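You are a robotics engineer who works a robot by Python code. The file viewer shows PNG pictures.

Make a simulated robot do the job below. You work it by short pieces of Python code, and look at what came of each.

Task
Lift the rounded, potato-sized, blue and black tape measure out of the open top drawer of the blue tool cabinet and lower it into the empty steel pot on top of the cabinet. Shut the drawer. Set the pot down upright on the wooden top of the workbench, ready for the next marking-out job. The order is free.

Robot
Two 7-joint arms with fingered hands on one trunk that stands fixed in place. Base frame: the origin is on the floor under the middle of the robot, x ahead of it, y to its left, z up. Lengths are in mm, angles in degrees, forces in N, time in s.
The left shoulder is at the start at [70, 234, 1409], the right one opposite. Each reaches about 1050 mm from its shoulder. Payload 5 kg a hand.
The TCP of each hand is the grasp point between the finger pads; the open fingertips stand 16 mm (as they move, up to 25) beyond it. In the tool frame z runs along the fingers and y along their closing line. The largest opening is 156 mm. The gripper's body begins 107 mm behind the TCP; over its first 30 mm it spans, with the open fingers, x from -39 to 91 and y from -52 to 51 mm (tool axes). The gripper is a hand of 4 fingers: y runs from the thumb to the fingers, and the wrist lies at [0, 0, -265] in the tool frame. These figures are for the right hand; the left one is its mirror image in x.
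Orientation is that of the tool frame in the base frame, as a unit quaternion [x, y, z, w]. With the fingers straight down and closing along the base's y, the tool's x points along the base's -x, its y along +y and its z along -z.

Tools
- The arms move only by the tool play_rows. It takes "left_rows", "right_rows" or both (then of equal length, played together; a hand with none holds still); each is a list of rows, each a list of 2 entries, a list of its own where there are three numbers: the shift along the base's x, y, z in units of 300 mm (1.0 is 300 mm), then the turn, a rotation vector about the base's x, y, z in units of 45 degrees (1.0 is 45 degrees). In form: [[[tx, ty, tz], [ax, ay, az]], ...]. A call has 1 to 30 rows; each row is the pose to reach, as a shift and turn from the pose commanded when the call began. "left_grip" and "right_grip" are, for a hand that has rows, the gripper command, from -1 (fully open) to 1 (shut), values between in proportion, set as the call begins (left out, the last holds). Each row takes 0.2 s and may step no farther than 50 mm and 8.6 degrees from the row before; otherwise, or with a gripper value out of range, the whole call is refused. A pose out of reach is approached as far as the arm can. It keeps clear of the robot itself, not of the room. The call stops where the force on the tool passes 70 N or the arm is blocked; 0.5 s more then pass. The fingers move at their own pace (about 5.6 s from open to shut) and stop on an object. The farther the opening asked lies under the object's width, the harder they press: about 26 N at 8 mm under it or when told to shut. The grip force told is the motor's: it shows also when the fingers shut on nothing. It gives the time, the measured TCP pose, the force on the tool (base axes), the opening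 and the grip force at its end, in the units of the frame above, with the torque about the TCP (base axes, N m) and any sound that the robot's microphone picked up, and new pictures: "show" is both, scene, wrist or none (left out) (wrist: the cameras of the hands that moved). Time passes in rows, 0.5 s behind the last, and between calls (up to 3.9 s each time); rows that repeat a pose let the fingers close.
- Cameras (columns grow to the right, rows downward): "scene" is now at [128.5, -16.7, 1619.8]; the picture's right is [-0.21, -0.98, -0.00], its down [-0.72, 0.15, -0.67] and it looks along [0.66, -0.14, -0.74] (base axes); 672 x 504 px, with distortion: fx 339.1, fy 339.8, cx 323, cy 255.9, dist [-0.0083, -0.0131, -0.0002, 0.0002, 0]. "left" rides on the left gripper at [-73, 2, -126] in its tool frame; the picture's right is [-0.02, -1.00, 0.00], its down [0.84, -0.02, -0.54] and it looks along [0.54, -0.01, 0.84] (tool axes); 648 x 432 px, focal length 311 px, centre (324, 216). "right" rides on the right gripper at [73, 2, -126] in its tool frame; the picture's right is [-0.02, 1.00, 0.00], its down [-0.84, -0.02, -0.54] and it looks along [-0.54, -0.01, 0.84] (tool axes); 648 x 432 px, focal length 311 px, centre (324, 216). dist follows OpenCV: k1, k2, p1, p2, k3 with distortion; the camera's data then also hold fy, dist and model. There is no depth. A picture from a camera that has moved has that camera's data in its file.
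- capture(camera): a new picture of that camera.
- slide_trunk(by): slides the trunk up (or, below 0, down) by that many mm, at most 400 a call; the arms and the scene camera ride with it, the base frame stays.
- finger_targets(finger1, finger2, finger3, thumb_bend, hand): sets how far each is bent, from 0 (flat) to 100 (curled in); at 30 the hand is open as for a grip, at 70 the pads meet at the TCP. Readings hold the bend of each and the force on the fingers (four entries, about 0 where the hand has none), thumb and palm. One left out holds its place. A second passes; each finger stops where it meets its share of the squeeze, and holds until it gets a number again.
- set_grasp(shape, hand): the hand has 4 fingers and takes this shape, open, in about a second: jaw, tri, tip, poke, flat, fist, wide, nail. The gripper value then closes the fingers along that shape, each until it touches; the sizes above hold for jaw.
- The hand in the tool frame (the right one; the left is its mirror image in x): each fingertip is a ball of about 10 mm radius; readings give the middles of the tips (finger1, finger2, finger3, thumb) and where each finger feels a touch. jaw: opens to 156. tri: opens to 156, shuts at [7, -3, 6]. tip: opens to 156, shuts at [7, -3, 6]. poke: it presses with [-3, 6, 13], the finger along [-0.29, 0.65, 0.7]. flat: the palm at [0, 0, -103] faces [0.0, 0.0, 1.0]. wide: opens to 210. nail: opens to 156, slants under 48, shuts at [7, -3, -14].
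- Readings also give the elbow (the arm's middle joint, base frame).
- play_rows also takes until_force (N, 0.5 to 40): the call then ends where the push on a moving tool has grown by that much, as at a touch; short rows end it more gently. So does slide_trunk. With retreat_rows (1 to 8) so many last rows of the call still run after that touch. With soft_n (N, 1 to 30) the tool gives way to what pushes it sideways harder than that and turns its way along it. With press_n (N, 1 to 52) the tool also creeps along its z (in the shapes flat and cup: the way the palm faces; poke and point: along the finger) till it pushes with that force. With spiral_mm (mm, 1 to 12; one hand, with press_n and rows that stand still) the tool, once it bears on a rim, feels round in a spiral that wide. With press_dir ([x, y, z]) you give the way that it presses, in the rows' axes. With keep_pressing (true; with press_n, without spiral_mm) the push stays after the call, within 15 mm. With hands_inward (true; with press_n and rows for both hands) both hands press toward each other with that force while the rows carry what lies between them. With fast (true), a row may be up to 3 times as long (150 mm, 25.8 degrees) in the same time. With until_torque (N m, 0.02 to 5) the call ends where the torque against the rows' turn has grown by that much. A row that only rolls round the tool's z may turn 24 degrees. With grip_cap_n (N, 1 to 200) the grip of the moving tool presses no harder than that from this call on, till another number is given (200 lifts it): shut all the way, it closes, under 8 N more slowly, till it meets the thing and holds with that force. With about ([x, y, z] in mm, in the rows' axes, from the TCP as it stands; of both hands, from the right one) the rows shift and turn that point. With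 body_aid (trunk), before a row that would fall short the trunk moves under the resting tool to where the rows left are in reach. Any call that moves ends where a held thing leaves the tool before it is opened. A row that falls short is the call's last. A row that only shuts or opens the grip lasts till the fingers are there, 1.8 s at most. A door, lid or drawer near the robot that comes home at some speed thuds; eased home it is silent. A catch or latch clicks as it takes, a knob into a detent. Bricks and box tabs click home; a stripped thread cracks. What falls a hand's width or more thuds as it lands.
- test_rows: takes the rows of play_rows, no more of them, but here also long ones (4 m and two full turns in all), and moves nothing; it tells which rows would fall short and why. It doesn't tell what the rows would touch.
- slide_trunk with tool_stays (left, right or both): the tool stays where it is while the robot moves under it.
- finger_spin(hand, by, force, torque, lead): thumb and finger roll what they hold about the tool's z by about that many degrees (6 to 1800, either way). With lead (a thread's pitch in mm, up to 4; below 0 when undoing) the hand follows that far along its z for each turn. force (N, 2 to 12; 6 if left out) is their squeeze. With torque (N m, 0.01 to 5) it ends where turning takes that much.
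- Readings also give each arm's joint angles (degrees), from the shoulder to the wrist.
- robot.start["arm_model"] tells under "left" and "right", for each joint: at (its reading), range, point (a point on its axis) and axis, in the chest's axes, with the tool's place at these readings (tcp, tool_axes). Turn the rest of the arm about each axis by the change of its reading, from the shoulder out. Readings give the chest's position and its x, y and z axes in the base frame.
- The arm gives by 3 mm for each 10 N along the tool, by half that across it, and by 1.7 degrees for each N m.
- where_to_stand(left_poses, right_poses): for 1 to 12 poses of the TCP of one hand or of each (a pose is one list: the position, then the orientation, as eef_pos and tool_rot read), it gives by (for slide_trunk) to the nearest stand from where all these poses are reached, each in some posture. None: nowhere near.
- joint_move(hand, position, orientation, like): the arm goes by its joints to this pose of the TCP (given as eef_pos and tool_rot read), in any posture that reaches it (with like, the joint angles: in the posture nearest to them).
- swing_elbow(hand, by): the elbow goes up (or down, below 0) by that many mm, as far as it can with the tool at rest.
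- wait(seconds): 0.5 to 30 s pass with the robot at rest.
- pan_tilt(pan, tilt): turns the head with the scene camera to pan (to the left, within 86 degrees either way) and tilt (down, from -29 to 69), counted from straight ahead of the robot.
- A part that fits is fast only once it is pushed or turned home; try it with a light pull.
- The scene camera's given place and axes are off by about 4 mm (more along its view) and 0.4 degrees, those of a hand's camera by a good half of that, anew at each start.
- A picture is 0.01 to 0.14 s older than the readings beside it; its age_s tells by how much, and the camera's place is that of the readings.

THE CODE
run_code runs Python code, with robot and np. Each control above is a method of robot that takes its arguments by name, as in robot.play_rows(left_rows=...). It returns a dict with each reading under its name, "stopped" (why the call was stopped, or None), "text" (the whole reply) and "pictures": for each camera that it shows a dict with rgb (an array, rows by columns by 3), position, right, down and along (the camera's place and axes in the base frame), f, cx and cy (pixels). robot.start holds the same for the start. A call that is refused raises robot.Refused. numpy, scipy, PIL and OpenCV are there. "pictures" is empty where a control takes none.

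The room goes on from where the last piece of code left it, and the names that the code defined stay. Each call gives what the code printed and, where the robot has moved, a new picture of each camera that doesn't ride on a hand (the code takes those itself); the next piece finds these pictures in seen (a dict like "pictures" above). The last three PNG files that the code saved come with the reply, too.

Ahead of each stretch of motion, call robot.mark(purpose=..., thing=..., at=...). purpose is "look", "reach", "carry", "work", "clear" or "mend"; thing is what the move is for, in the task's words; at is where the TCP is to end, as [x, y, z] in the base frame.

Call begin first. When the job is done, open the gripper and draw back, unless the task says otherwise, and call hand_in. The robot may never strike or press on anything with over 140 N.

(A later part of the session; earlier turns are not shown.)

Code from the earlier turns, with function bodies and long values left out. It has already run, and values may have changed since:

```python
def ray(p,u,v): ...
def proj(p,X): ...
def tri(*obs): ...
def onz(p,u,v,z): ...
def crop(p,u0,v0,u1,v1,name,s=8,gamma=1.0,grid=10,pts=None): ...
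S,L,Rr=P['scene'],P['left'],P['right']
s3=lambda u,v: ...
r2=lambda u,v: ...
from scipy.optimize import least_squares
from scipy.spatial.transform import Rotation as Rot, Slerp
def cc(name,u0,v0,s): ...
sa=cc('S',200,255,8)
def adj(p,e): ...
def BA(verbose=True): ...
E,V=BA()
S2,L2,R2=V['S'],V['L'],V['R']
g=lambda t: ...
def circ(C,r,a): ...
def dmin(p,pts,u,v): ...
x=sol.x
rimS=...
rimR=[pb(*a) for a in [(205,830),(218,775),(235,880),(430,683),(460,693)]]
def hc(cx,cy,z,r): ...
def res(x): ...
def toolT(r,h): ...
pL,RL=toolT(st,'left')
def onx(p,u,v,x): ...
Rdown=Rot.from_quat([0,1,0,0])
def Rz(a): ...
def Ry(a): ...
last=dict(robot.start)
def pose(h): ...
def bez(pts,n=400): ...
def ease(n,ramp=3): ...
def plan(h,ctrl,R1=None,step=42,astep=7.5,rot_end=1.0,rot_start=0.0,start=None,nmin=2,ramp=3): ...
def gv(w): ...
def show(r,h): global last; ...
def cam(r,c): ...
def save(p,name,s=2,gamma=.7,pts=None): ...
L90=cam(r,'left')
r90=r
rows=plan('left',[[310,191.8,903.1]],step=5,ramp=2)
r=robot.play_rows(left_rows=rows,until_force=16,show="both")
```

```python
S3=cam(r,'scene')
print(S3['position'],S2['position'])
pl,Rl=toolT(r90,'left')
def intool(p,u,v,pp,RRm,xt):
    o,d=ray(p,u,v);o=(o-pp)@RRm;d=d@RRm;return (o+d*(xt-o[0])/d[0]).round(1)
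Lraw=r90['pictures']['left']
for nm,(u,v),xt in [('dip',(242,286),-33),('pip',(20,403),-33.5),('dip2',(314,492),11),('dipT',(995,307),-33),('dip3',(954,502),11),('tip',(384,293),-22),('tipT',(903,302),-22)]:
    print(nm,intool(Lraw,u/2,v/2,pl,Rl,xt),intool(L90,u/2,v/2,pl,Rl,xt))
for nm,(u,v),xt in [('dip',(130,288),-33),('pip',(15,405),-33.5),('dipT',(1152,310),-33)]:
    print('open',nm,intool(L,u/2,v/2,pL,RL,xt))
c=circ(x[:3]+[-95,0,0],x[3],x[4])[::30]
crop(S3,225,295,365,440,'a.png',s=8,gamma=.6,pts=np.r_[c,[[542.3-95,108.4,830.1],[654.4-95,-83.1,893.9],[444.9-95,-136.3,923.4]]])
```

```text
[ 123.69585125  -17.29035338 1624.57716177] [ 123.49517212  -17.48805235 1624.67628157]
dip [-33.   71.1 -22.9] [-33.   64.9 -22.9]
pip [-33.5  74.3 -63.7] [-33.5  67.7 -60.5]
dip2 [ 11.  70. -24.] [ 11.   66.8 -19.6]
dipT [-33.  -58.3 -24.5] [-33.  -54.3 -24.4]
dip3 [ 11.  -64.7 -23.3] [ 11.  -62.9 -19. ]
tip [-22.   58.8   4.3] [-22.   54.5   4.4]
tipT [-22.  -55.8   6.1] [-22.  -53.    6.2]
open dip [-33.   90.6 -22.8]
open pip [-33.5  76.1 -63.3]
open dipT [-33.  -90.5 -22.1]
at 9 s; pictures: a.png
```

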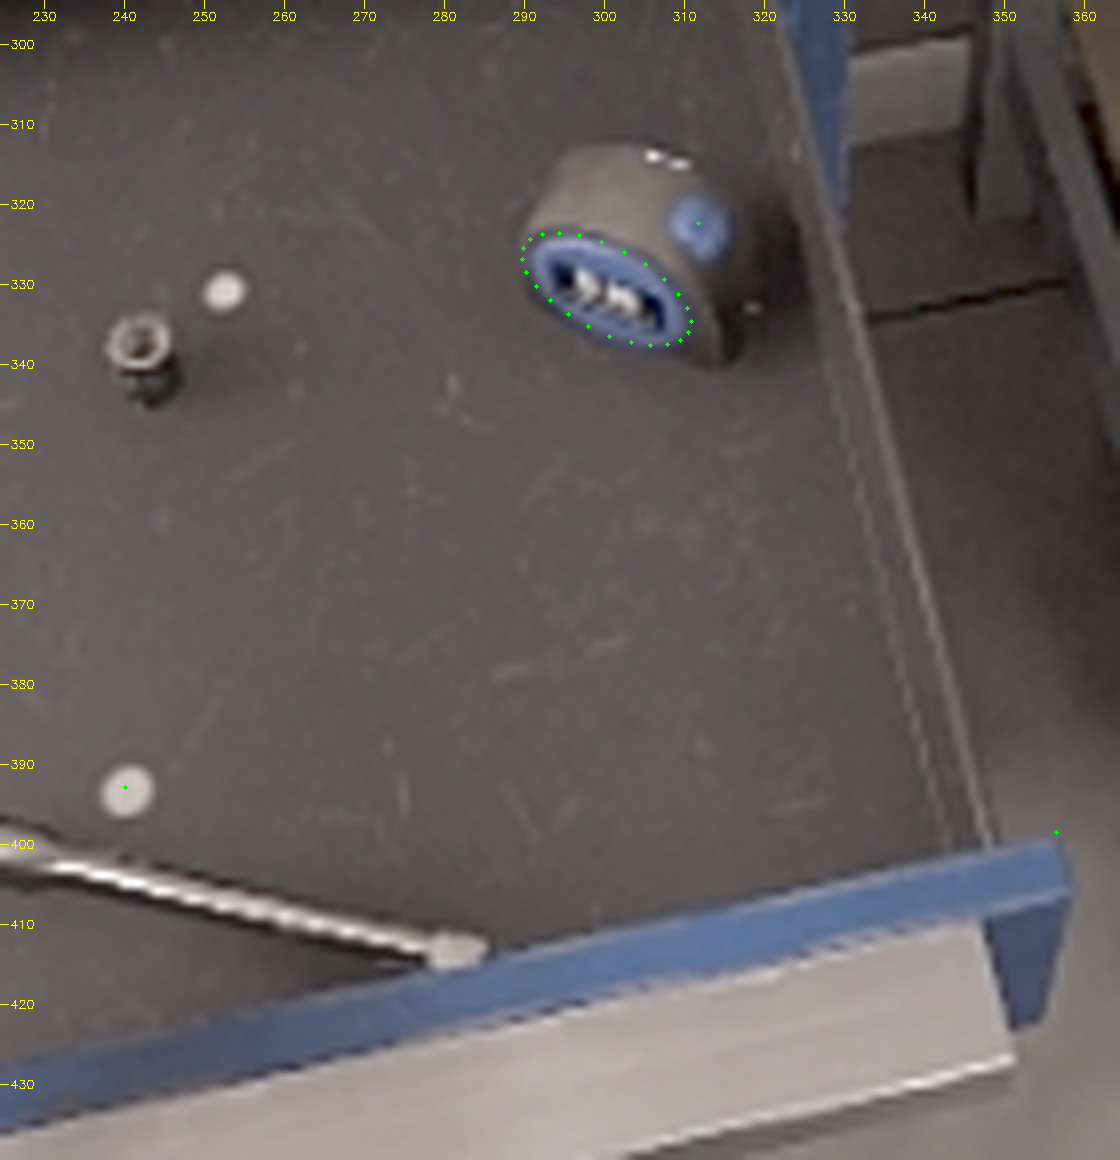

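```python
def grasp_rot(yaw,tilt):
    a=np.radians(yaw);b=np.radians(tilt)
    t=np.array([np.cos(a),np.sin(a),0]);y=np.array([-np.sin(a),np.cos(a),0])
    z=t*np.sin(b)+np.array([0,0,-np.cos(b)])
    return Rot.from_matrix(np.stack([np.cross(y,z),y,z],1))
Rg=grasp_rot(56,15);pin=np.array([22,0,6.])
tcp_for=lambda p,R=None:np.array(p,float)-(R or Rg).apply(pin)
G=tcp_for([573.3,-63.3,886]);pre=G+[-6,-9,75]
print(G,pre)
rows=plan('right',[pre+[-15,-25,200],pre],Rg,rot_end=.9)
def rel(h,p,Rq):
    p0,R0=pose(h);return [((np.array(p)-p0)/300).tolist(),(np.degrees((Rq*R0.inv()).as_rotvec())/45).tolist()]
ex=[rel('right',p,Rg) for p in [G,G+[0,0,200],tcp_for([803,-79,1160]),tcp_for([803,-79,1040])]]
print(len(rows),robot.test_rows(right_rows=rows+ex)['text'])
```

```text
[584.31467644 -46.97007063 897.48957395] [578.31467644 -55.97007063 972.48957395]
16 right hand would fall short: row 15, 16, 17, 18, 19, 20 (row 15: joint 1, 2 at its end (1 is at the shoulder); short by 17.0 mm and 0.0 degrees; another posture of the arm reaches the last pose; with body_aid the robot looks for a place from which the rows are in reach)
right fingertips at the last pose, as now bent (base frame): [[730.0, -30.0, 1040.0], [754.0, 5.0, 1052.0], [898.0, -92.0, 1052.0], [874.0, -127.0, 1040.0]]
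at 9 s; pictures: scene
```

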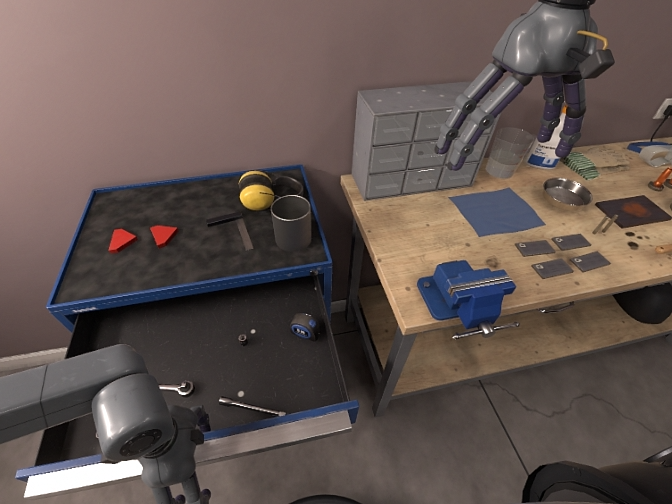

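```python
AM=robot.start['arm_model']
def fk(h,q,full=False):
    m=AM[h];Rm=np.eye(3);tt=np.zeros(3);pts=[]
    for a0,p,ax,qi in zip(m['at'],m['point'],m['axis'],q):
        p=np.array(p);pts.append(Rm@p+tt);ax=np.array(ax)/np.linalg.norm(ax)
        Ri=Rot.from_rotvec(ax*np.radians(qi-a0)).as_matrix()
        tt=Rm@(p-Ri@p)+tt;Rm=Rm@Ri
    c=np.array(last['chest position'])
    pos=Rm@np.array(m['tcp'])+tt+c;Ro=Rot.from_matrix(Rm@np.array(m['tool_axes']).T)
    return (pos,Ro,np.array(pts)+c) if full else (pos,Ro)
print(fk('left',last['left_joint angles'])[0],last['left_eef_pos'])
def ik(h,p,Rq,q0,ez=None):
    rg=np.array(AM[h]['range'])
    def f(q):
        a,b,pts=fk(h,q,True)
        return np.r_[a-p,(b*Rq.inv()).as_rotvec()*300,(q-q0)*.001,0 if ez is None else (pts[3,2]-ez)*.1]
    s=least_squares(f,np.array(q0,float),bounds=(rg[:,0],rg[:,1]));return s.x,np.linalg.norm(s.fun[:6])
hi=G+[-14,-20,190]
q0=np.array(last['right_joint angles'])
for ez in (1330,1400,1460,1500):
    q,e=ik('right',hi,Rg,[90,45,-90,90,-90,80,50],ez)
    path=np.array([fk('right',q0+(q-q0)*u)[0] for u in np.linspace(0,1,7)])
    print(ez,q.round(0),round(e,2),fk('right',q,True)[2][3].round(0));print(path.round(0).tolist())
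```

```text
[310.22154112 190.63108885 902.8079168 ] [310.5, 190.8, 903.4]
1330 [  70.   50.  -75.  105. -102.   78.   87.] 0.0 [ 307. -483. 1330.]
[[520.0, -376.0, 1361.0], [512.0, -437.0, 1306.0], [516.0, -438.0, 1232.0], [535.0, -383.0, 1165.0], [559.0, -287.0, 1119.0], [573.0, -173.0, 1097.0], [570.0, -67.0, 1087.0]]
1400 [ 89.  51. -97. 105. -92.  67.  88.] 0.0 [ 317. -485. 1400.]
[[520.0, -376.0, 1361.0], [514.0, -439.0, 1307.0], [523.0, -432.0, 1233.0], [548.0, -360.0, 1169.0], [571.0, -251.0, 1130.0], [576.0, -141.0, 1108.0], [570.0, -67.0, 1087.0]]
1460 [ 105.   48. -116.  105.  -84.   58.   88.] 0.0 [ 323. -474. 1460.]
[[520.0, -376.0, 1361.0], [516.0, -439.0, 1305.0], [531.0, -417.0, 1231.0], [561.0, -326.0, 1172.0], [579.0, -203.0, 1140.0], [575.0, -101.0, 1116.0], [570.0, -67.0, 1087.0]]
1500 [ 114.   44. -127.  105.  -77.   52.   87.] 0.0 [ 325. -459. 1500.]
[[520.0, -376.0, 1361.0], [517.0, -436.0, 1304.0], [538.0, -402.0, 1229.0], [570.0, -293.0, 1176.0], [581.0, -161.0, 1149.0], [569.0, -69.0, 1121.0], [570.0, -67.0, 1087.0]]
at 9 s; pictures: none, as the robot has not moved
```

```python
robot.mark(purpose="reach",thing="tape measure",at=G.round(0).tolist())
r=robot.joint_move(hand='right',position=hi.tolist(),orientation=Rg.as_quat().tolist(),like=[89,51,-97,105,-92,67,88])
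show(r,'right');print(r['left_eef_pos'],r['left_force'])
c1=robot.capture(camera='right');Rhi=cam(c1,'right')
xt=x.copy();xt[0]-=96
n=np.array([np.sin(x[4]),-np.cos(x[4]),0]);t=np.array([np.cos(x[4]),np.sin(x[4]),0])
mp=np.r_[circ(xt[:3],xt[3],xt[4])[::30],circ(xt[:3]+n*xt[5],xt[3],xt[4])[::30],[[654.4-96,-83.1,893.9]],hc(798.3,-75.3,1068.3,49.4)[::30]]
save(Rhi,'r.png',pts=mp)
ex=[rel('right',p,Rg) for p in [G,G+[0,0,200],tcp_for([803,-79,1160]),tcp_for([803,-79,1040])]]
print(robot.test_rows(right_rows=ex)['text'])
```

```text
t 14.9 stopped None
  right_eef_pos [570.7, -67.1, 1087.7]
  right_tool_rot [-0.466, 0.875, 0.061, 0.115]
  right_force [-0.9, -0.6, -0.6]
  right_torque [0.01, 0.01, 0.03]
  right_grip_width 155.7
  right_finger_force 0.1
  right_shape jaw
  right_bend [30.0, 30.0, 30.0, 30.0]
  right_finger forces [0.1, 0.0, 0.0, 0.1, 0.0, 0.0]
  right_fingertips [[22.2, 86.8, 6.2], [-22.5, 86.8, 6.1], [-21.9, -86.9, 6.5], [21.8, -86.7, 6.2]]
  right_joint angles [87.9, 50.9, -96.0, 105.1, -92.9, 68.0, 88.5]
  right_elbow [316.8, -487.8, 1396.9]
  chest position [0.1, 0.5, 1408.2]
[310.1, 190.9, 903.6] [-0.1, 0.2, 0.0]
every row is in reach
right fingertips at the last pose, as now bent (base frame): [[731.0, -30.0, 1040.0], [754.0, 5.0, 1051.0], [898.0, -92.0, 1051.0], [875.0, -128.0, 1040.0]]
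at 15 s; pictures: scene, r.png
```

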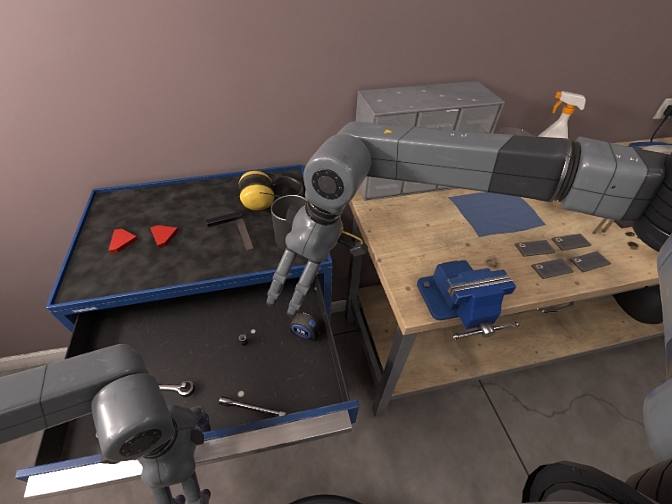

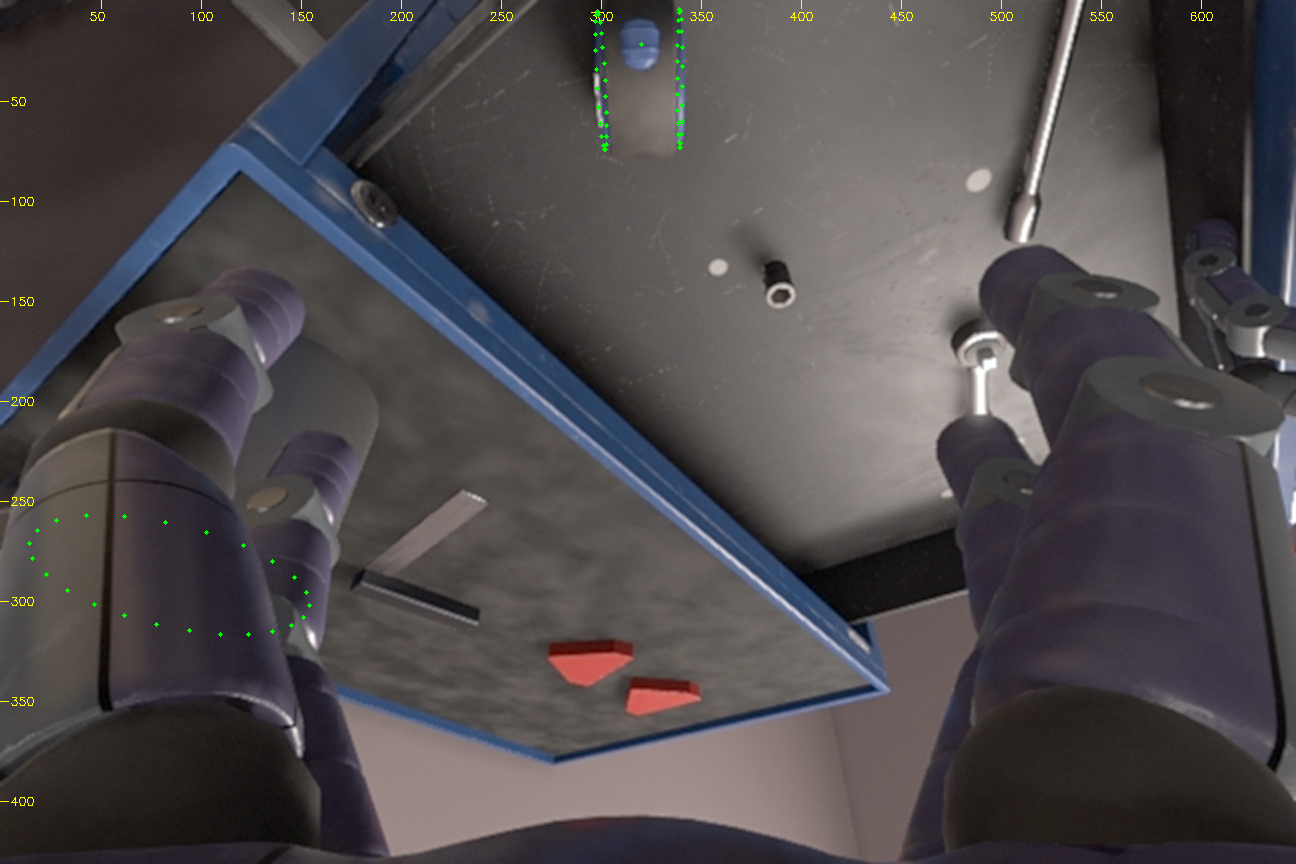

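```python
rows=plan('right',[G+[-4,0,80],G],Rg,step=21)
print(len(rows))
r=robot.play_rows(right_rows=rows,right_grip=gv(96),show="both")
show(r,'right')
Rat=cam(r,'right');rat=r
pr,Rr_=toolT(r,'right');tips=np.array(r['right_fingertips'])@Rr_.T+pr;print(tips.round(1))
save(Rat,'r.png',pts=np.r_[mp,tips])
crop(cam(r,'scene'),255,245,365,365,'a.png',s=8,gamma=.6,pts=tips)
```

```text
12
t 17.7 stopped None
  right_eef_pos [584.1, -46.6, 896.4]
  right_tool_rot [-0.466, 0.875, 0.062, 0.115]
  right_force [0.3, -1.2, 0.4]
  right_torque [-0.01, -0.02, -0.03]
  right_grip_width 96.5
  right_finger_force 0.0
  right_shape jaw
  right_bend [45.0, 45.0, 45.0, 46.0]
  right_finger forces [0.0, 0.0, 0.0, 0.0, 0.1, 0.0]
  right_fingertips [[22.3, 56.7, 6.6], [-21.8, 56.7, 6.8], [-22.1, -57.3, 7.6], [22.5, -58.6, 6.9]]
  right_joint angles [73.2, 40.4, -101.9, 89.8, -102.9, 52.6, 87.2]
  right_elbow [342.8, -438.9, 1318.8]
  chest position [0.8, -0.8, 1410.1]
[[526.  -31.4 884.3]
 [549.8   4.  895.6]
 [644.7 -59.2 894.7]
 [621.6 -95.8 883.8]]
at 18 s; pictures: scene, r.png, a.png
```

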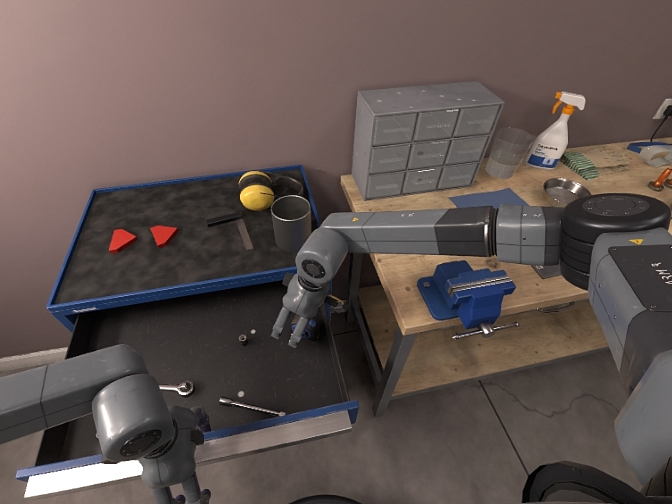

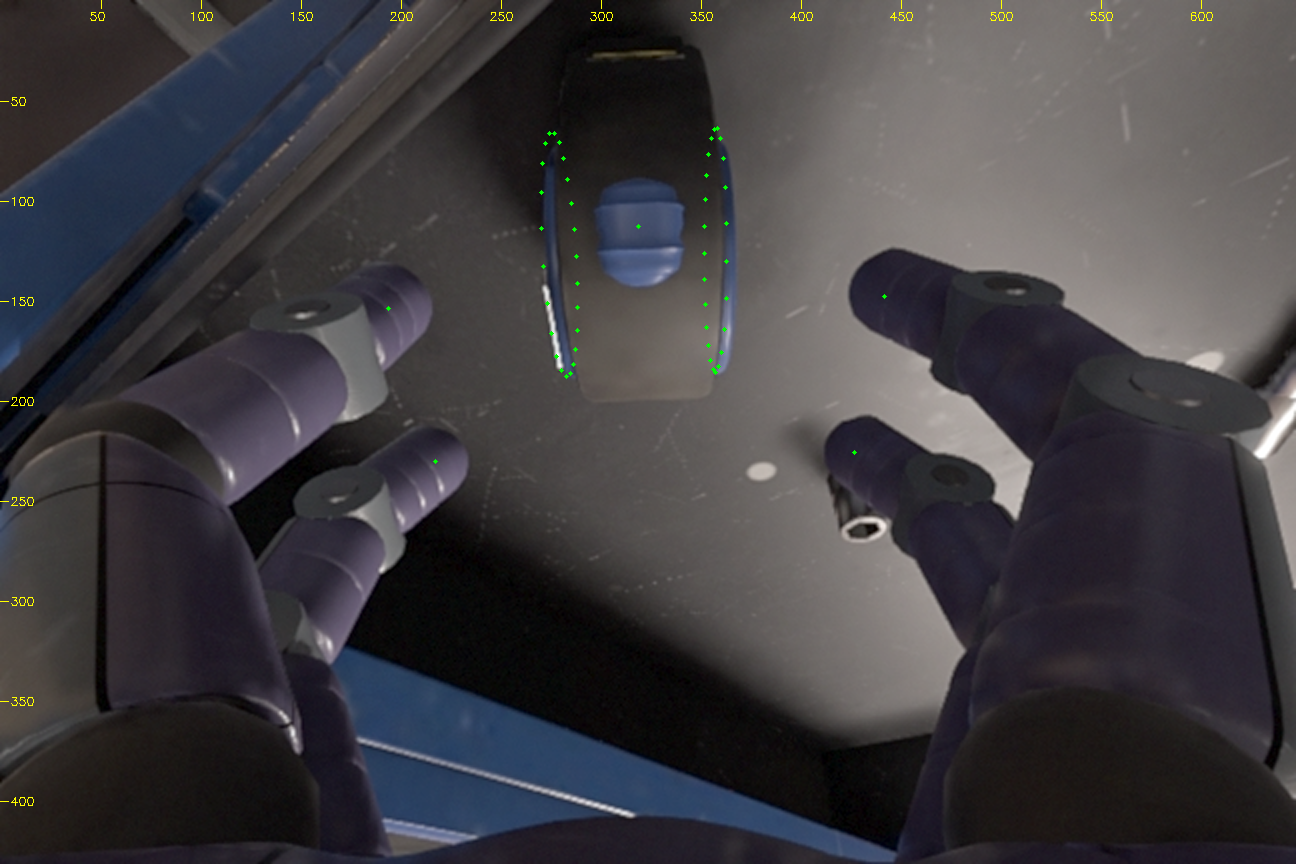

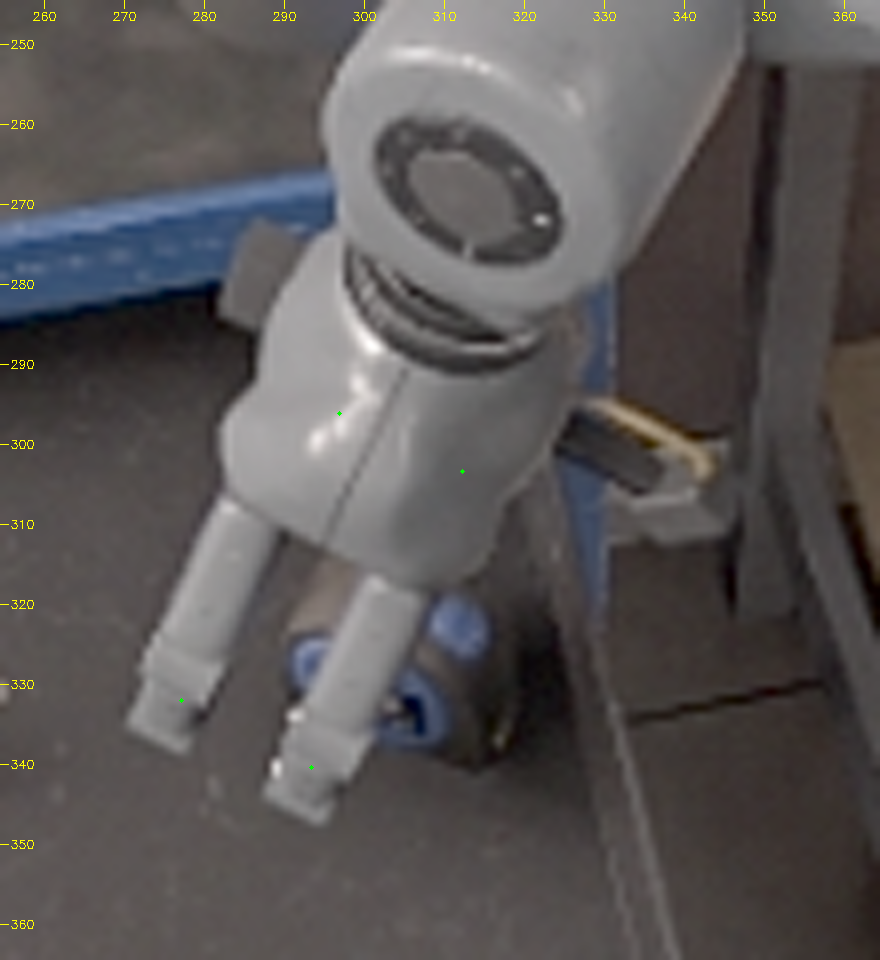

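```python
r=robot.finger_targets(finger1=70,thumb_bend=70,hand='right')
show(r,'right')
c1=robot.capture(camera='right');show(c1,'right') if 'right_eef_pos' in c1 else None
save(cam(c1,'right'),'r.png',pts=mp)
```

```text
t 19.0 stopped None
  right_eef_pos [584.1, -46.7, 897.7]
  right_tool_rot [-0.466, 0.875, 0.062, 0.115]
  right_force [0.7, -1.6, 2.3]
  right_mean force [0.03, -0.17, 0.35]
  right_torque [-0.02, 0.08, 0.05]
  right_grip_width 31.0
  right_finger_force 10.7
  right_shape fingers
  right_bend [54.0, 45.0, 45.0, 70.0]
  right_finger forces [10.4, 0.0, 0.0, 0.1, 11.1, 0.0]
  right_fingertips [[21.7, 38.3, 10.4], [-21.8, 56.7, 6.8], [-22.1, -57.3, 7.6], [21.8, -7.1, 6.8]]
  right_touch [[22.5, 30.9, 10.7], None, None, [22.4, -0.5, 7.4]]
  right_joint angles [73.3, 40.5, -101.9, 89.9, -102.8, 52.6, 87.1]
  right_elbow [343.3, -433.4, 1320.2]
  chest position [0.5, -0.8, 1410.1]
at 19 s; pictures: scene, r.png
```

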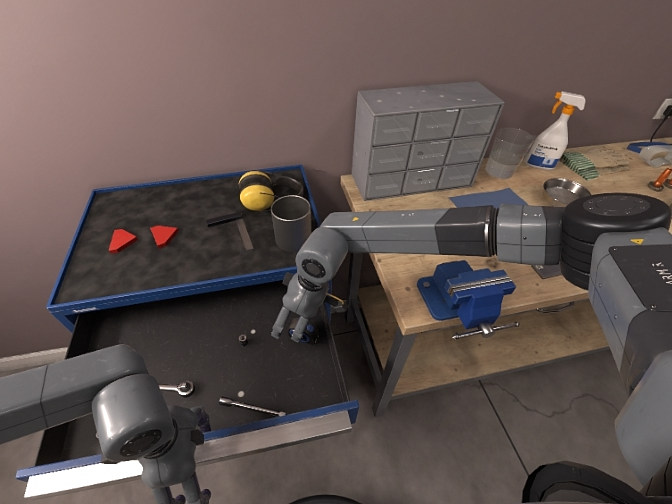

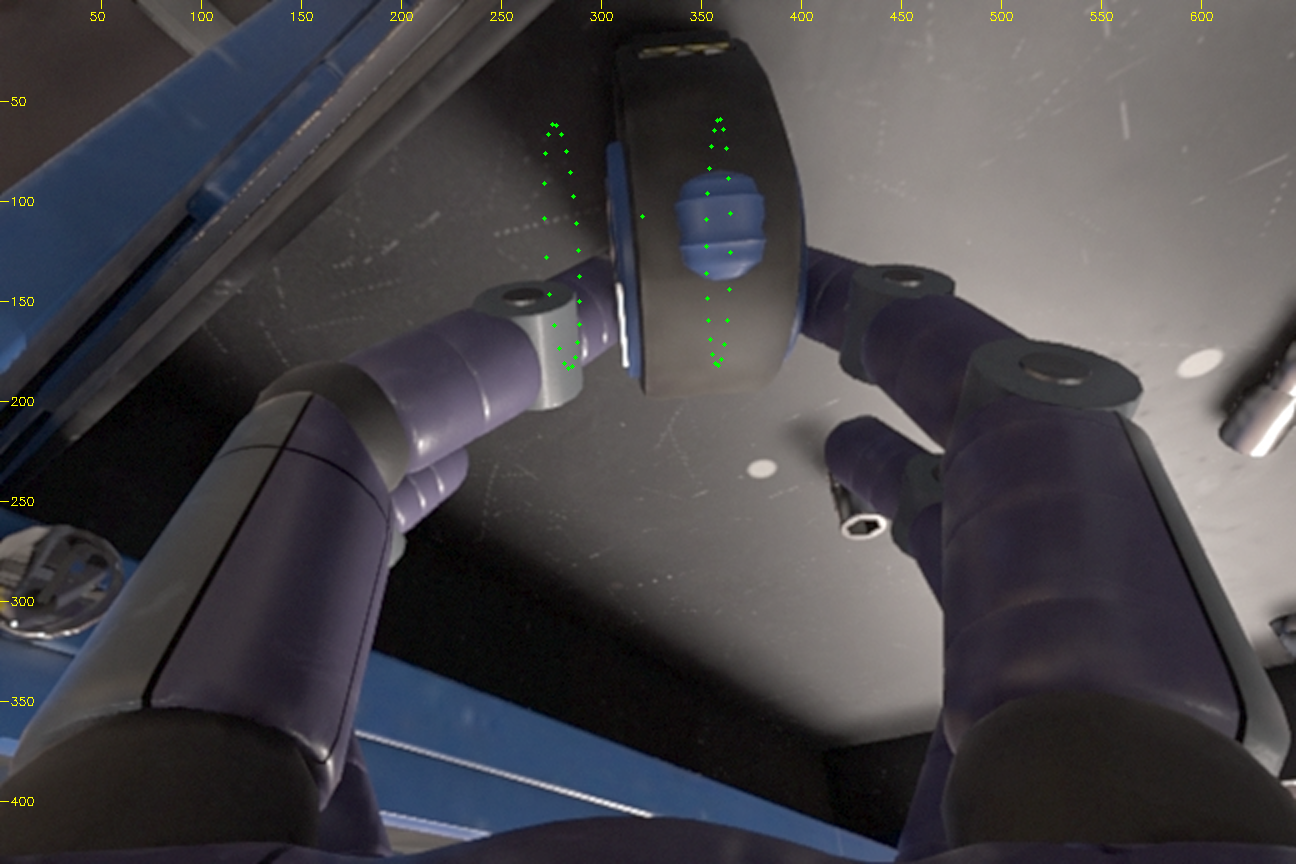

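```python
r=robot.finger_targets(finger2=37,hand='right')
show(r,'right')
if min(r['right_finger forces'][0],r['right_finger forces'][4])>6:
    robot.mark(purpose="carry",thing="tape measure",at=[822,-67,1060])
    p0,_=pose('right')
    r=robot.play_rows(right_rows=plan('right',[p0+[0,0,50]],step=14),show='wrist')
    show(r,'right')
    save(cam(r,'right'),'r.png')
```

```text
t 20.0 stopped None
  right_eef_pos [584.0, -46.9, 897.4]
  right_tool_rot [-0.466, 0.875, 0.061, 0.115]
  right_force [0.6, 0.2, 1.4]
  right_mean force [-0.41, -0.02, 1.27]
  right_torque [-0.04, -0.04, -0.02]
  right_grip_width 32.1
  right_finger_force 4.7
  right_shape fingers
  right_bend [58.0, 37.0, 45.0, 69.0]
  right_finger forces [4.4, 0.0, 0.0, 0.0, 4.7, 0.0]
  right_fingertips [[22.0, 31.6, 10.5], [-21.6, 74.3, 7.0], [-22.1, -57.3, 7.6], [21.9, -16.6, 9.4]]
  right_touch [[22.6, 22.4, 10.0], None, None, [21.8, -9.3, 8.4]]
  right_joint angles [73.3, 40.5, -101.9, 89.9, -102.9, 52.6, 87.2]
  right_elbow [346.2, -436.4, 1321.1]
  chest position [0.5, -0.8, 1410.1]
at 20 s; pictures: scene
```

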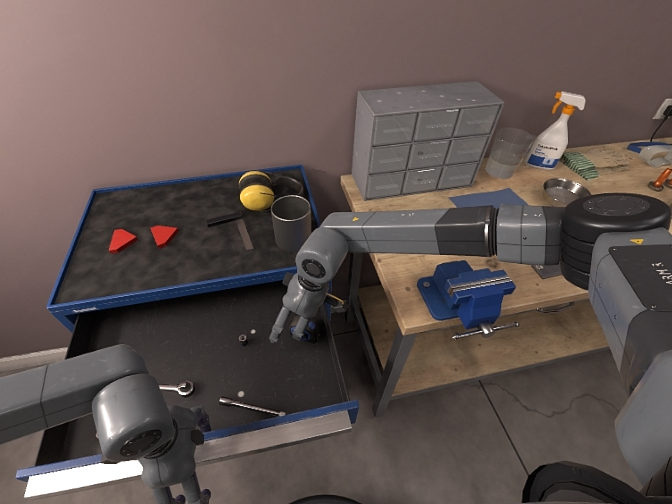

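```python
r=robot.finger_targets(finger1=72,thumb_bend=70,hand='right')
show(r,'right')
if min(r['right_finger forces'][0],r['right_finger forces'][4])>6:
    robot.mark(purpose="carry",thing="tape measure",at=[822,-67,1060])
    p0,_=pose('right')
    r=robot.play_rows(right_rows=plan('right',[p0+[0,0,35]],step=12),show='wrist')
    show(r,'right')
    save(cam(r,'right'),'r.png')
```

```text
t 20.9 stopped None
  right_eef_pos [585.2, -46.8, 897.4]
  right_tool_rot [-0.466, 0.875, 0.062, 0.115]
  right_force [0.5, -0.6, 1.3]
  right_mean force [-0.05, -0.54, 0.85]
  right_torque [0.0, 0.07, 0.01]
  right_grip_width 30.3
  right_finger_force 14.8
  right_shape fingers
  right_bend [53.0, 37.0, 45.0, 72.0]
  right_finger forces [14.5, 0.0, 0.0, 0.0, 15.3, 0.1]
  right_fingertips [[21.5, 40.9, 11.5], [-21.6, 74.3, 7.0], [-22.1, -57.3, 7.6], [22.3, -2.8, 2.3]]
  right_touch [[22.1, 34.6, 10.7], None, None, [21.5, 2.6, 4.5]]
  right_joint angles [73.2, 40.4, -101.9, 89.9, -102.8, 52.6, 87.1]
  right_elbow [346.2, -436.4, 1321.1]
  chest position [0.8, -0.7, 1410.0]
t 22.7 stopped None
  right_eef_pos [583.2, -46.6, 930.9]
  right_tool_rot [-0.466, 0.875, 0.062, 0.116]
  right_force [-0.5, 1.0, -2.6]
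  right_torque [0.04, -0.09, 0.02]
  right_grip_width 30.1
  right_finger_force 14.2
  right_shape fingers
  right_bend [53.0, 37.0, 45.0, 73.0]
  right_finger forces [14.2, 0.0, 0.1, 0.1, 13.6, 0.1]
  right_fingertips [[21.5, 40.9, 11.5], [-21.6, 74.3, 7.0], [-22.1, -57.3, 7.6], [22.3, -2.8, 2.3]]
  right_touch [[22.3, 34.6, 10.6], None, None, [21.8, 3.4, 5.7]]
  right_joint angles [75.5, 42.2, -100.5, 93.2, -102.0, 55.5, 88.0]
  right_elbow [340.0, -446.6, 1335.2]
  chest position [1.0, -0.8, 1410.0]
at 23 s; pictures: scene, r.png
```

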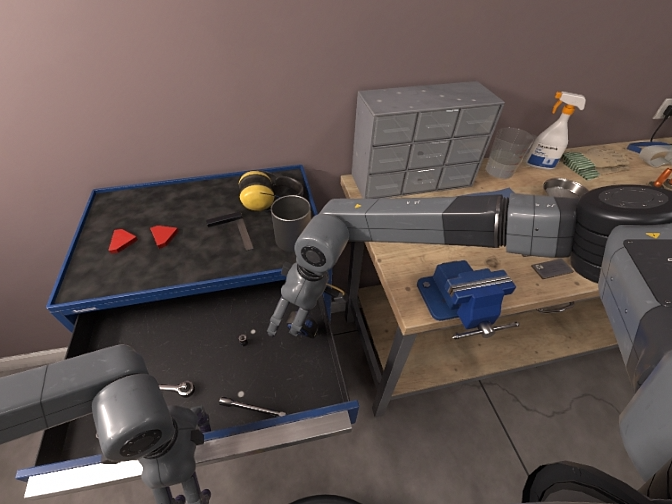

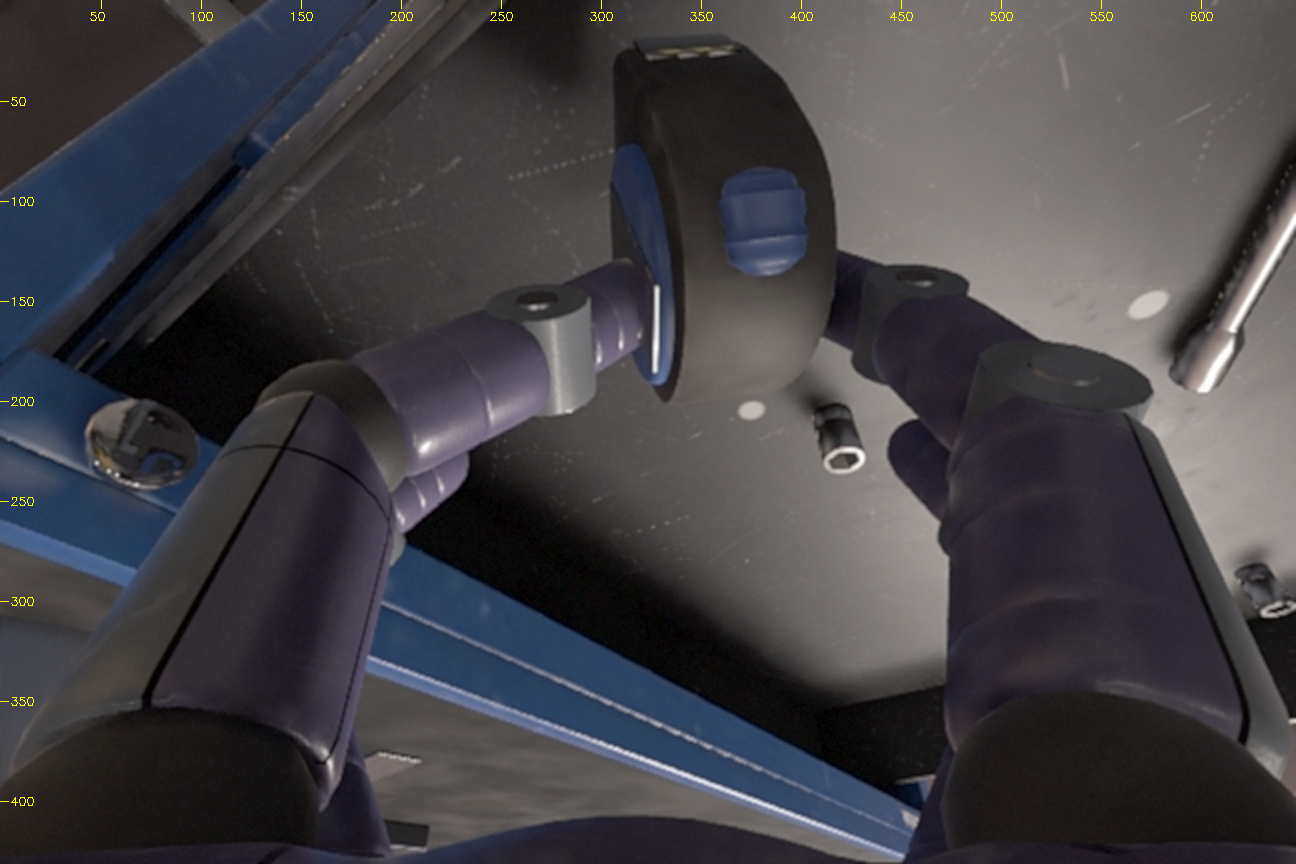

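```python
rl=r;Rl_=cam(r,'right');pl,Rl=toolT(r,'right')
for nm,(u,v),xt_ in [('dipT',(537,299),33),('pipT',(335,425),22),('dip1',(914,278),33),('pip1',(1060,373),33.5),('tipT',(625,300),22)]:
    print(nm,intool(Rl_,u/2-.5,v/2-.5,pl,Rl,xt_))
# tape features in its own frame (t, -n, up), from the upright picture
C0=xt[:3]+n*xt[5]/2;B=np.stack([t,-n,[0,0,1]],1)
h2=lambda u,v:(u/2-.5,v/2-.5)
def oncyl(p,u,v,rad):
    o,d=ray(p,u,v);o=(o-C0)@B;d=d@B
    a=d[0]**2+d[2]**2;b=2*(o[0]*d[0]+o[2]*d[2]);c=o[0]**2+o[2]**2-rad**2
    s=(-b-np.sqrt(max(b*b-4*a*c,0)))/(2*a);return o+s*d
F=np.array([(onz(Rat,*h2(588,55),839)-C0)@B,(onz(Rat,*h2(683,55),839)-C0)@B,oncyl(Rat,*h2(640,180),37),oncyl(Rat,*h2(640,286),37),oncyl(Rat,*h2(545,287),27),oncyl(Rat,*h2(560,368),27)])
print(F.round(1), 'rear tangent',oncyl(Rat,*h2(590,400),1).round(1),oncyl(Rat,*h2(705,397),1).round(1))
uv=np.array([h2(646,54),h2(738,50),h2(766,168),h2(765,275),h2(656,286),h2(655,372)])
def fitpose(p,uv,c0):
    def f(z): return np.r_[(proj(p,c0+z[:3]+(Rot.from_rotvec(z[3:]).apply(F))@B.T)-uv).ravel(),z[:3]*.05,z[3:]*2]
    s=least_squares(f,np.zeros(6));return s
s=fitpose(Rl_,uv,C0+[0,0,35]-n*14);print(s.x[:3].round(1),np.degrees(s.x[3:]).round(1),s.fun.round(1))
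Ct=((C0+[0,0,35]-n*14+s.x[:3])-pl)@Rl;Bt=Rl.T@B@Rot.from_rotvec(s.x[3:]).as_matrix()
print('tape centre in tool',Ct.round(1),Bt.round(2))
```

```text
dipT [ 33.  -17.6 -24.4]
pipT [ 22.  -47.6 -48.3]
dip1 [ 33.   52.1 -18.7]
pip1 [ 33.5  57.4 -58.1]
tipT [22.  -3.1  2.6]
[[-37.9 -10.4 -26.9]
 [-37.3  12.  -26.9]
 [-30.5   1.6  20.9]
 [-15.2   1.   33.7]
 [ -9.7 -19.5  25.2]
 [ 18.7 -20.6  19.4]] rear tangent [ 25.  -13.2  24.9] [25.  16.1 24.9]
[-4.1  4.   0.2] [-11.5  -0.9  -0.3] [ 0.7  0.2  0.5 -0.5 -3.2  0.3  2.3 -0.7  1.6  0.7 -2.   0.  -0.2  0.2
  0.  -0.4 -0.  -0. ]
tape centre in tool [25.5 18.6 24. ] [[-0.97  0.04 -0.24]
 [-0.01  0.98  0.2 ]
 [ 0.24  0.2  -0.95]]
at 23 s; pictures: none, as the robot has not moved
```

```python
Ct=np.array([25,17.5,24.])
Rp=Rot.from_rotvec(t*np.radians(4))*Rg
potc=np.array([798.3,-75.3,0])
above=potc+t*2.5+[0,0,1122]-Rp.apply(Ct)
p0,_=pose('right')
rows=plan('right',[[p0[0],p0[1],1190],[660,-55,1195],[above[0]-25,above[1],1190],above],Rp,step=32,ramp=4)
print(above,len(rows));print([(np.array(q[0])*300+p0+Rp.apply(Ct)).round(0).tolist() for q in rows])
tr=robot.test_rows(right_rows=rows+[rel('right',above-[0,0,100],Rp)])['text'];print(tr)
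cs=np.array([np.array(q[0])*300+p0+Rp.apply(Ct) for q in rows])
ok=all(c[2]-36>1082 for c in cs if c[0]>700) and all(c[2]-36>990 for c in cs if c[0]>600)
if tr.startswith('every row') and ok:
    r=robot.play_rows(right_rows=rows,show='both');show(r,'right')
    Rab=cam(r,'right');save(Rab,'r.png',pts=hc(798.3,-75.3,1068.3,49.4)[::20])
    crop(cam(r,'scene'),235,110,355,260,'a.png',s=7,gamma=.6,pts=hc(798.3,-75.3,1068.3,49.4)[::40])
```

```text
[ 825.91494545  -69.27403755 1150.35889613] 18
[[557.0, -51.0, 908.0], [557.0, -51.0, 921.0], [558.0, -51.0, 941.0], [559.0, -51.0, 969.0], [562.0, -51.0, 999.0], [567.0, -52.0, 1028.0], [575.0, -53.0, 1058.0], [587.0, -54.0, 1085.0], [603.0, -55.0, 1110.0], [625.0, -58.0, 1130.0], [652.0, -60.0, 1144.0], [681.0, -63.0, 1151.0], [711.0, -66.0, 1152.0], [741.0, -69.0, 1149.0], [768.0, -71.0, 1143.0], [786.0, -73.0, 1134.0], [796.0, -73.0, 1126.0], [800.0, -73.0, 1122.0]]
every row is in reach
right fingertips at the last pose, as now bent (base frame): [[781.0, -61.0, 1038.0], [778.0, -9.0, 1057.0], [887.0, -82.0, 1047.0], [817.0, -88.0, 1043.0]]
t 26.9 stopped None
  right_eef_pos [825.8, -67.7, 1150.6]
  right_tool_rot [-0.459, 0.878, 0.091, 0.098]
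  right_force [0.4, -0.3, -2.2]
  right_torque [0.06, -0.06, 0.01]
  right_grip_width 30.1
  right_finger_force 13.9
  right_shape fingers
  right_bend [53.0, 37.0, 45.0, 73.0]
  right_finger forces [14.1, 0.0, 0.0, 0.0, 13.6, 0.0]
  right_fingertips [[21.5, 40.9, 11.5], [-21.6, 74.3, 7.0], [-22.1, -57.3, 7.6], [22.3, -2.8, 2.3]]
  right_touch [[21.7, 35.2, 9.9], None, None, [21.6, 2.9, 5.0]]
  right_joint angles [88.4, 17.5, -88.8, 36.9, -79.4, 79.6, 52.9]
  right_elbow [415.4, -308.8, 1398.6]
  chest position [0.5, 0.6, 1407.9]
at 27 s; pictures: scene, r.png, a.png
```

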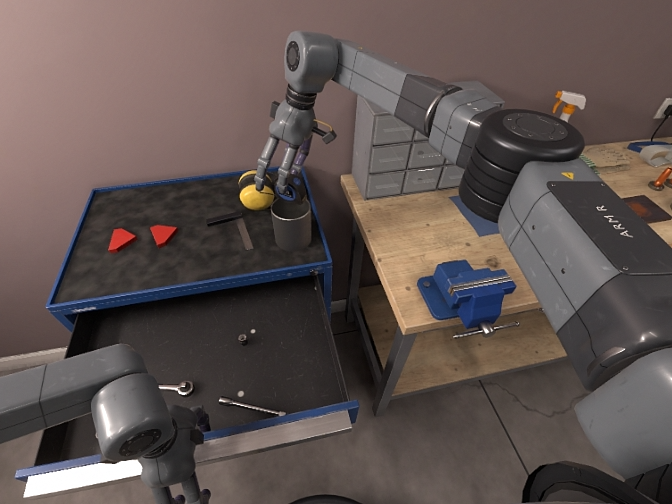

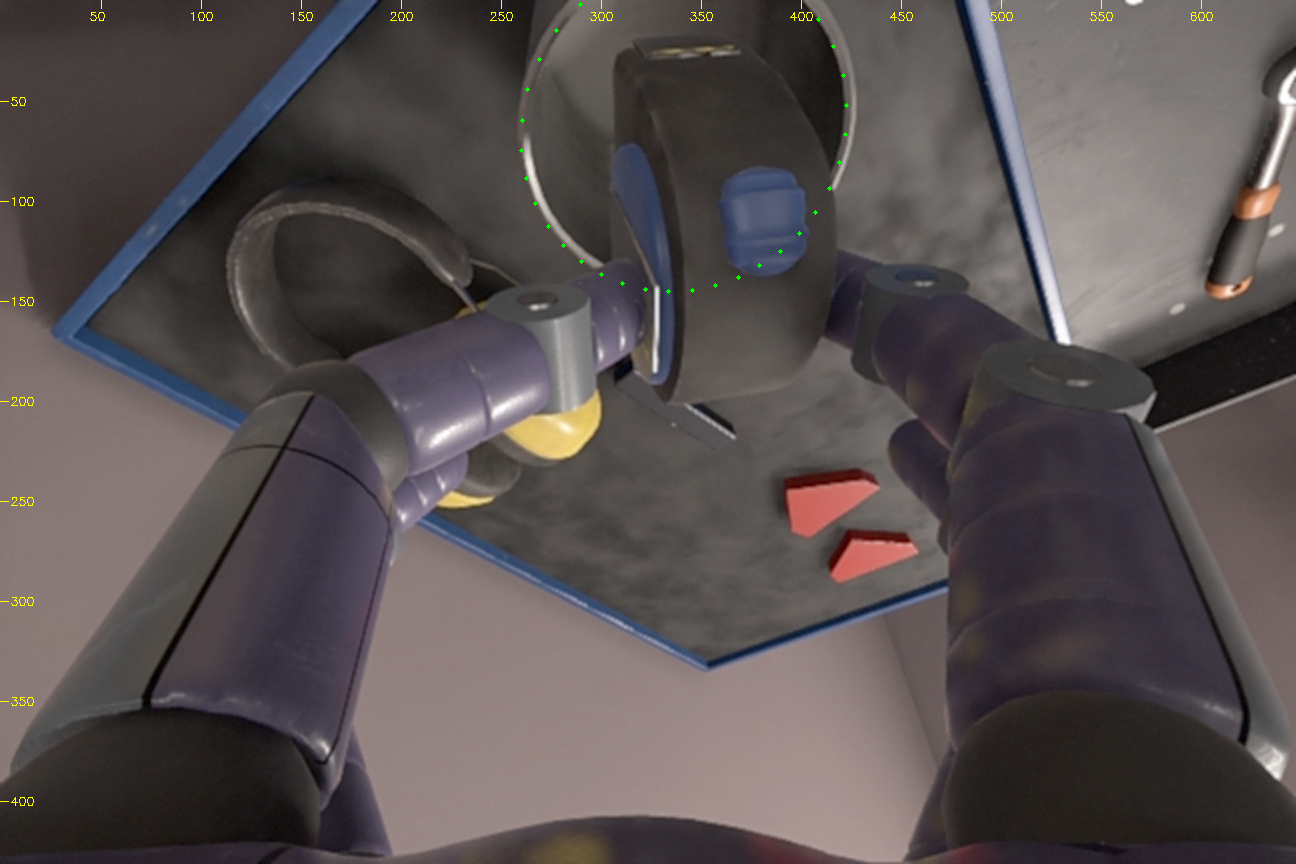

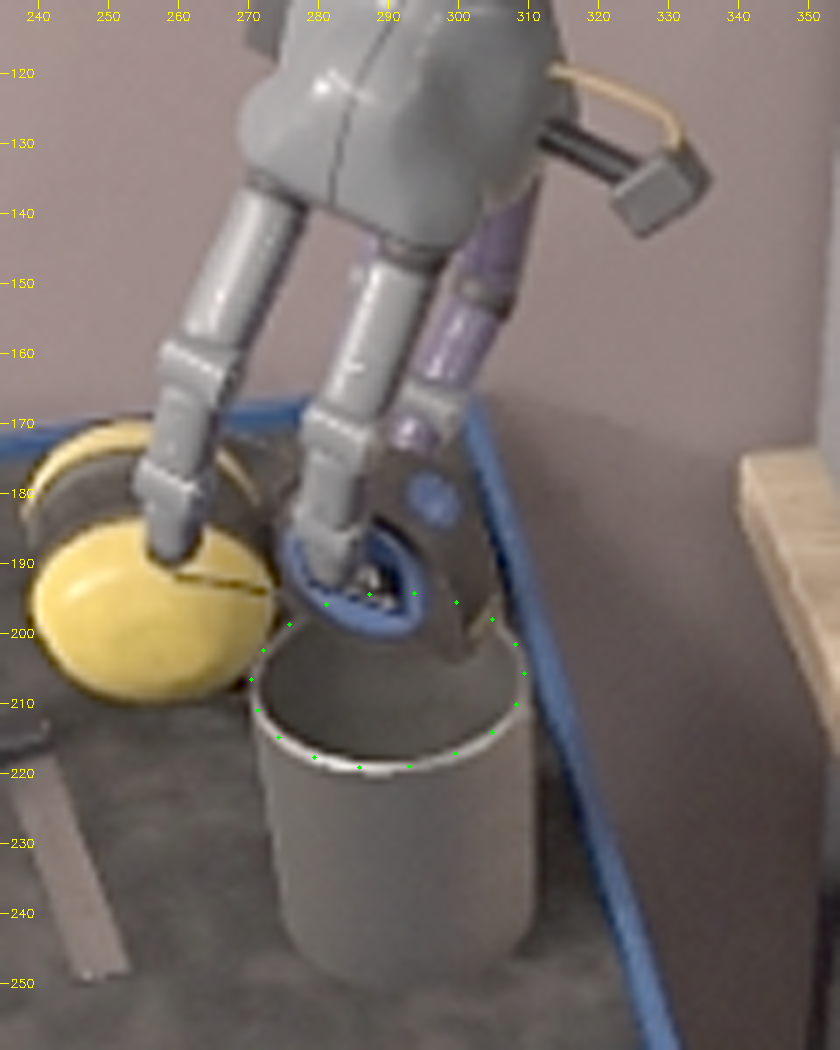

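```python
Sab=cam(r,'scene')
rimH=[h2(*a) for a in [(567,10),(537,60),(524,125),(533,190),(560,238),(595,265),(826,10),(846,60),(852,110),(846,155),(837,182)]]
def res(z):
    a=hc(*z)
    return [dmin(V[k],a,u,v) for k,u,v in rimS+rimR]+[dmin(Rab,a,u,v) for u,v in rimH]
sp2=least_squares(res,[798,-75,1068,49.4]);print(sp2.x.round(1),sp2.fun.round(1))
pc=np.r_[sp2.x[:2],0]
pa_,Ra_=toolT(r,'right')
tc=cc('S',235,110,7)
print('nose',((tri((Sab,*tc(482,622)[1:]),(Rab,*h2(692,52)))[0]-pc)@B).round(1),'btn',((tri((Sab,*tc(433,499)[1:]),(Rab,*h2(765,217)))[0]-pc)@B).round(1))
for nm,q in dict(tip1=[21.5,40.9,11.5],dip1=[22,51.5,-18],pip1=[22,57.4,-58],tipT=[22.3,-2.8,2.3],dipT=[22,-17.6,-24.4],pipT=[22,-47.6,-48.3],f2=[-21.6,74.3,7],f3=[-22,-57.3,7.6],dip3=[-22,-66,-20],C=Ct).items():
    w=(pa_+Ra_@np.array(q)-pc)@B;print(nm,w.round(1),np.hypot(*w[:2]).round(1))
print('ear cup',onz(Sab,*tc(150,700)[1:],965),onz(Rab,*h2(560,458),1000),tri((Sab,*tc(155,610)[1:]),(Rab,*h2(535,390))))
```

```text
[ 796.3  -76.8 1070.    49.4] [0.6 0.3 0.2 0.3 0.3 0.4 0.4 0.3 0.1 0.3 0.4 0.4 0.2 0.6 0.4 0.9 0.6 0.5
 0.3 0.6 0.3 0.7 0.5 0.8 0.7 0.6 0.1 0.6]
nose [ -35.7   -3.8 1102.2] btn [ -23.5    3.4 1154.7]
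tip1 [   6.4   22.6 1136.9] 23.5
dip1 [  -1.6   31.3 1165.9] 31.3
pip1 [ -11.8   34.5 1204.9] 36.5
tipT [   3.1  -21.6 1142.5] 21.8
dipT [  -3.6  -38.1 1167.3] 38.3
pipT [  -9.9  -69.6 1188.2] 70.3
f2 [  47.1   54.6 1154.6] 72.2
f3 [  46.9  -76.6 1144.9] 89.8
dip3 [  39.8  -87.1 1170.9] 95.8
C [6.1000e+00 2.0000e-01 1.1223e+03] 6.1
ear cup [929.4  15.6 965. ] [ 977.4   68.  1000. ] (array([ 942.9,    8.6, 1004.2]), [2.7, 2.7])
at 27 s; pictures: none, as the robot has not moved
```

```python
d=-t*1.0-n*3.0
tgt=pa_+d+[0,0,-98]
robot.mark(purpose="carry",thing="tape measure",at=tgt.round(0).tolist())
rows=plan('right',[pa_-t*1.0-n*.8+[0,0,-20],pa_-t*1.0-n*2+[0,0,-60],tgt],step=5,ramp=2)
r=robot.play_rows(right_rows=rows,until_force=3,show='both');show(r,'right')
save(cam(r,'right'),'r.png',pts=hc(*sp2.x)[::20])
crop(cam(r,'scene'),235,130,355,260,'a.png',s=7,gamma=.6,pts=hc(*sp2.x)[::40])
```

```text
t 31.5 stopped stopped in row 21 (right hand): the force on the tool changed by as much as was asked; the commanded pose now lies on the row's line, as far along as the tool got
  right_eef_pos [823.9, -68.0, 1068.0]
  right_tool_rot [-0.46, 0.878, 0.09, 0.098]
  right_force [-1.4, 1.1, 2.9]
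  right_torque [-0.13, -0.04, -0.06]
  right_grip_width 31.4
  right_finger_force 15.0
  right_shape fingers
  right_bend [61.0, 37.0, 45.0, 67.0]
  right_finger forces [13.3, 0.1, 0.0, 0.1, 16.4, 0.0]
  right_fingertips [[21.9, 25.3, 9.7], [-21.6, 74.3, 7.0], [-22.1, -57.3, 7.6], [21.6, -21.9, 10.0]]
  right_touch [[21.9, 18.0, 9.5], None, None, [24.3, -41.8, -12.1]]
  right_joint angles [82.4, 16.5, -89.7, 35.4, -80.5, 73.6, 51.2]
  right_elbow [412.9, -301.4, 1363.0]
  chest position [-0.4, -0.0, 1406.7]
at 32 s; pictures: scene, r.png, a.png
```

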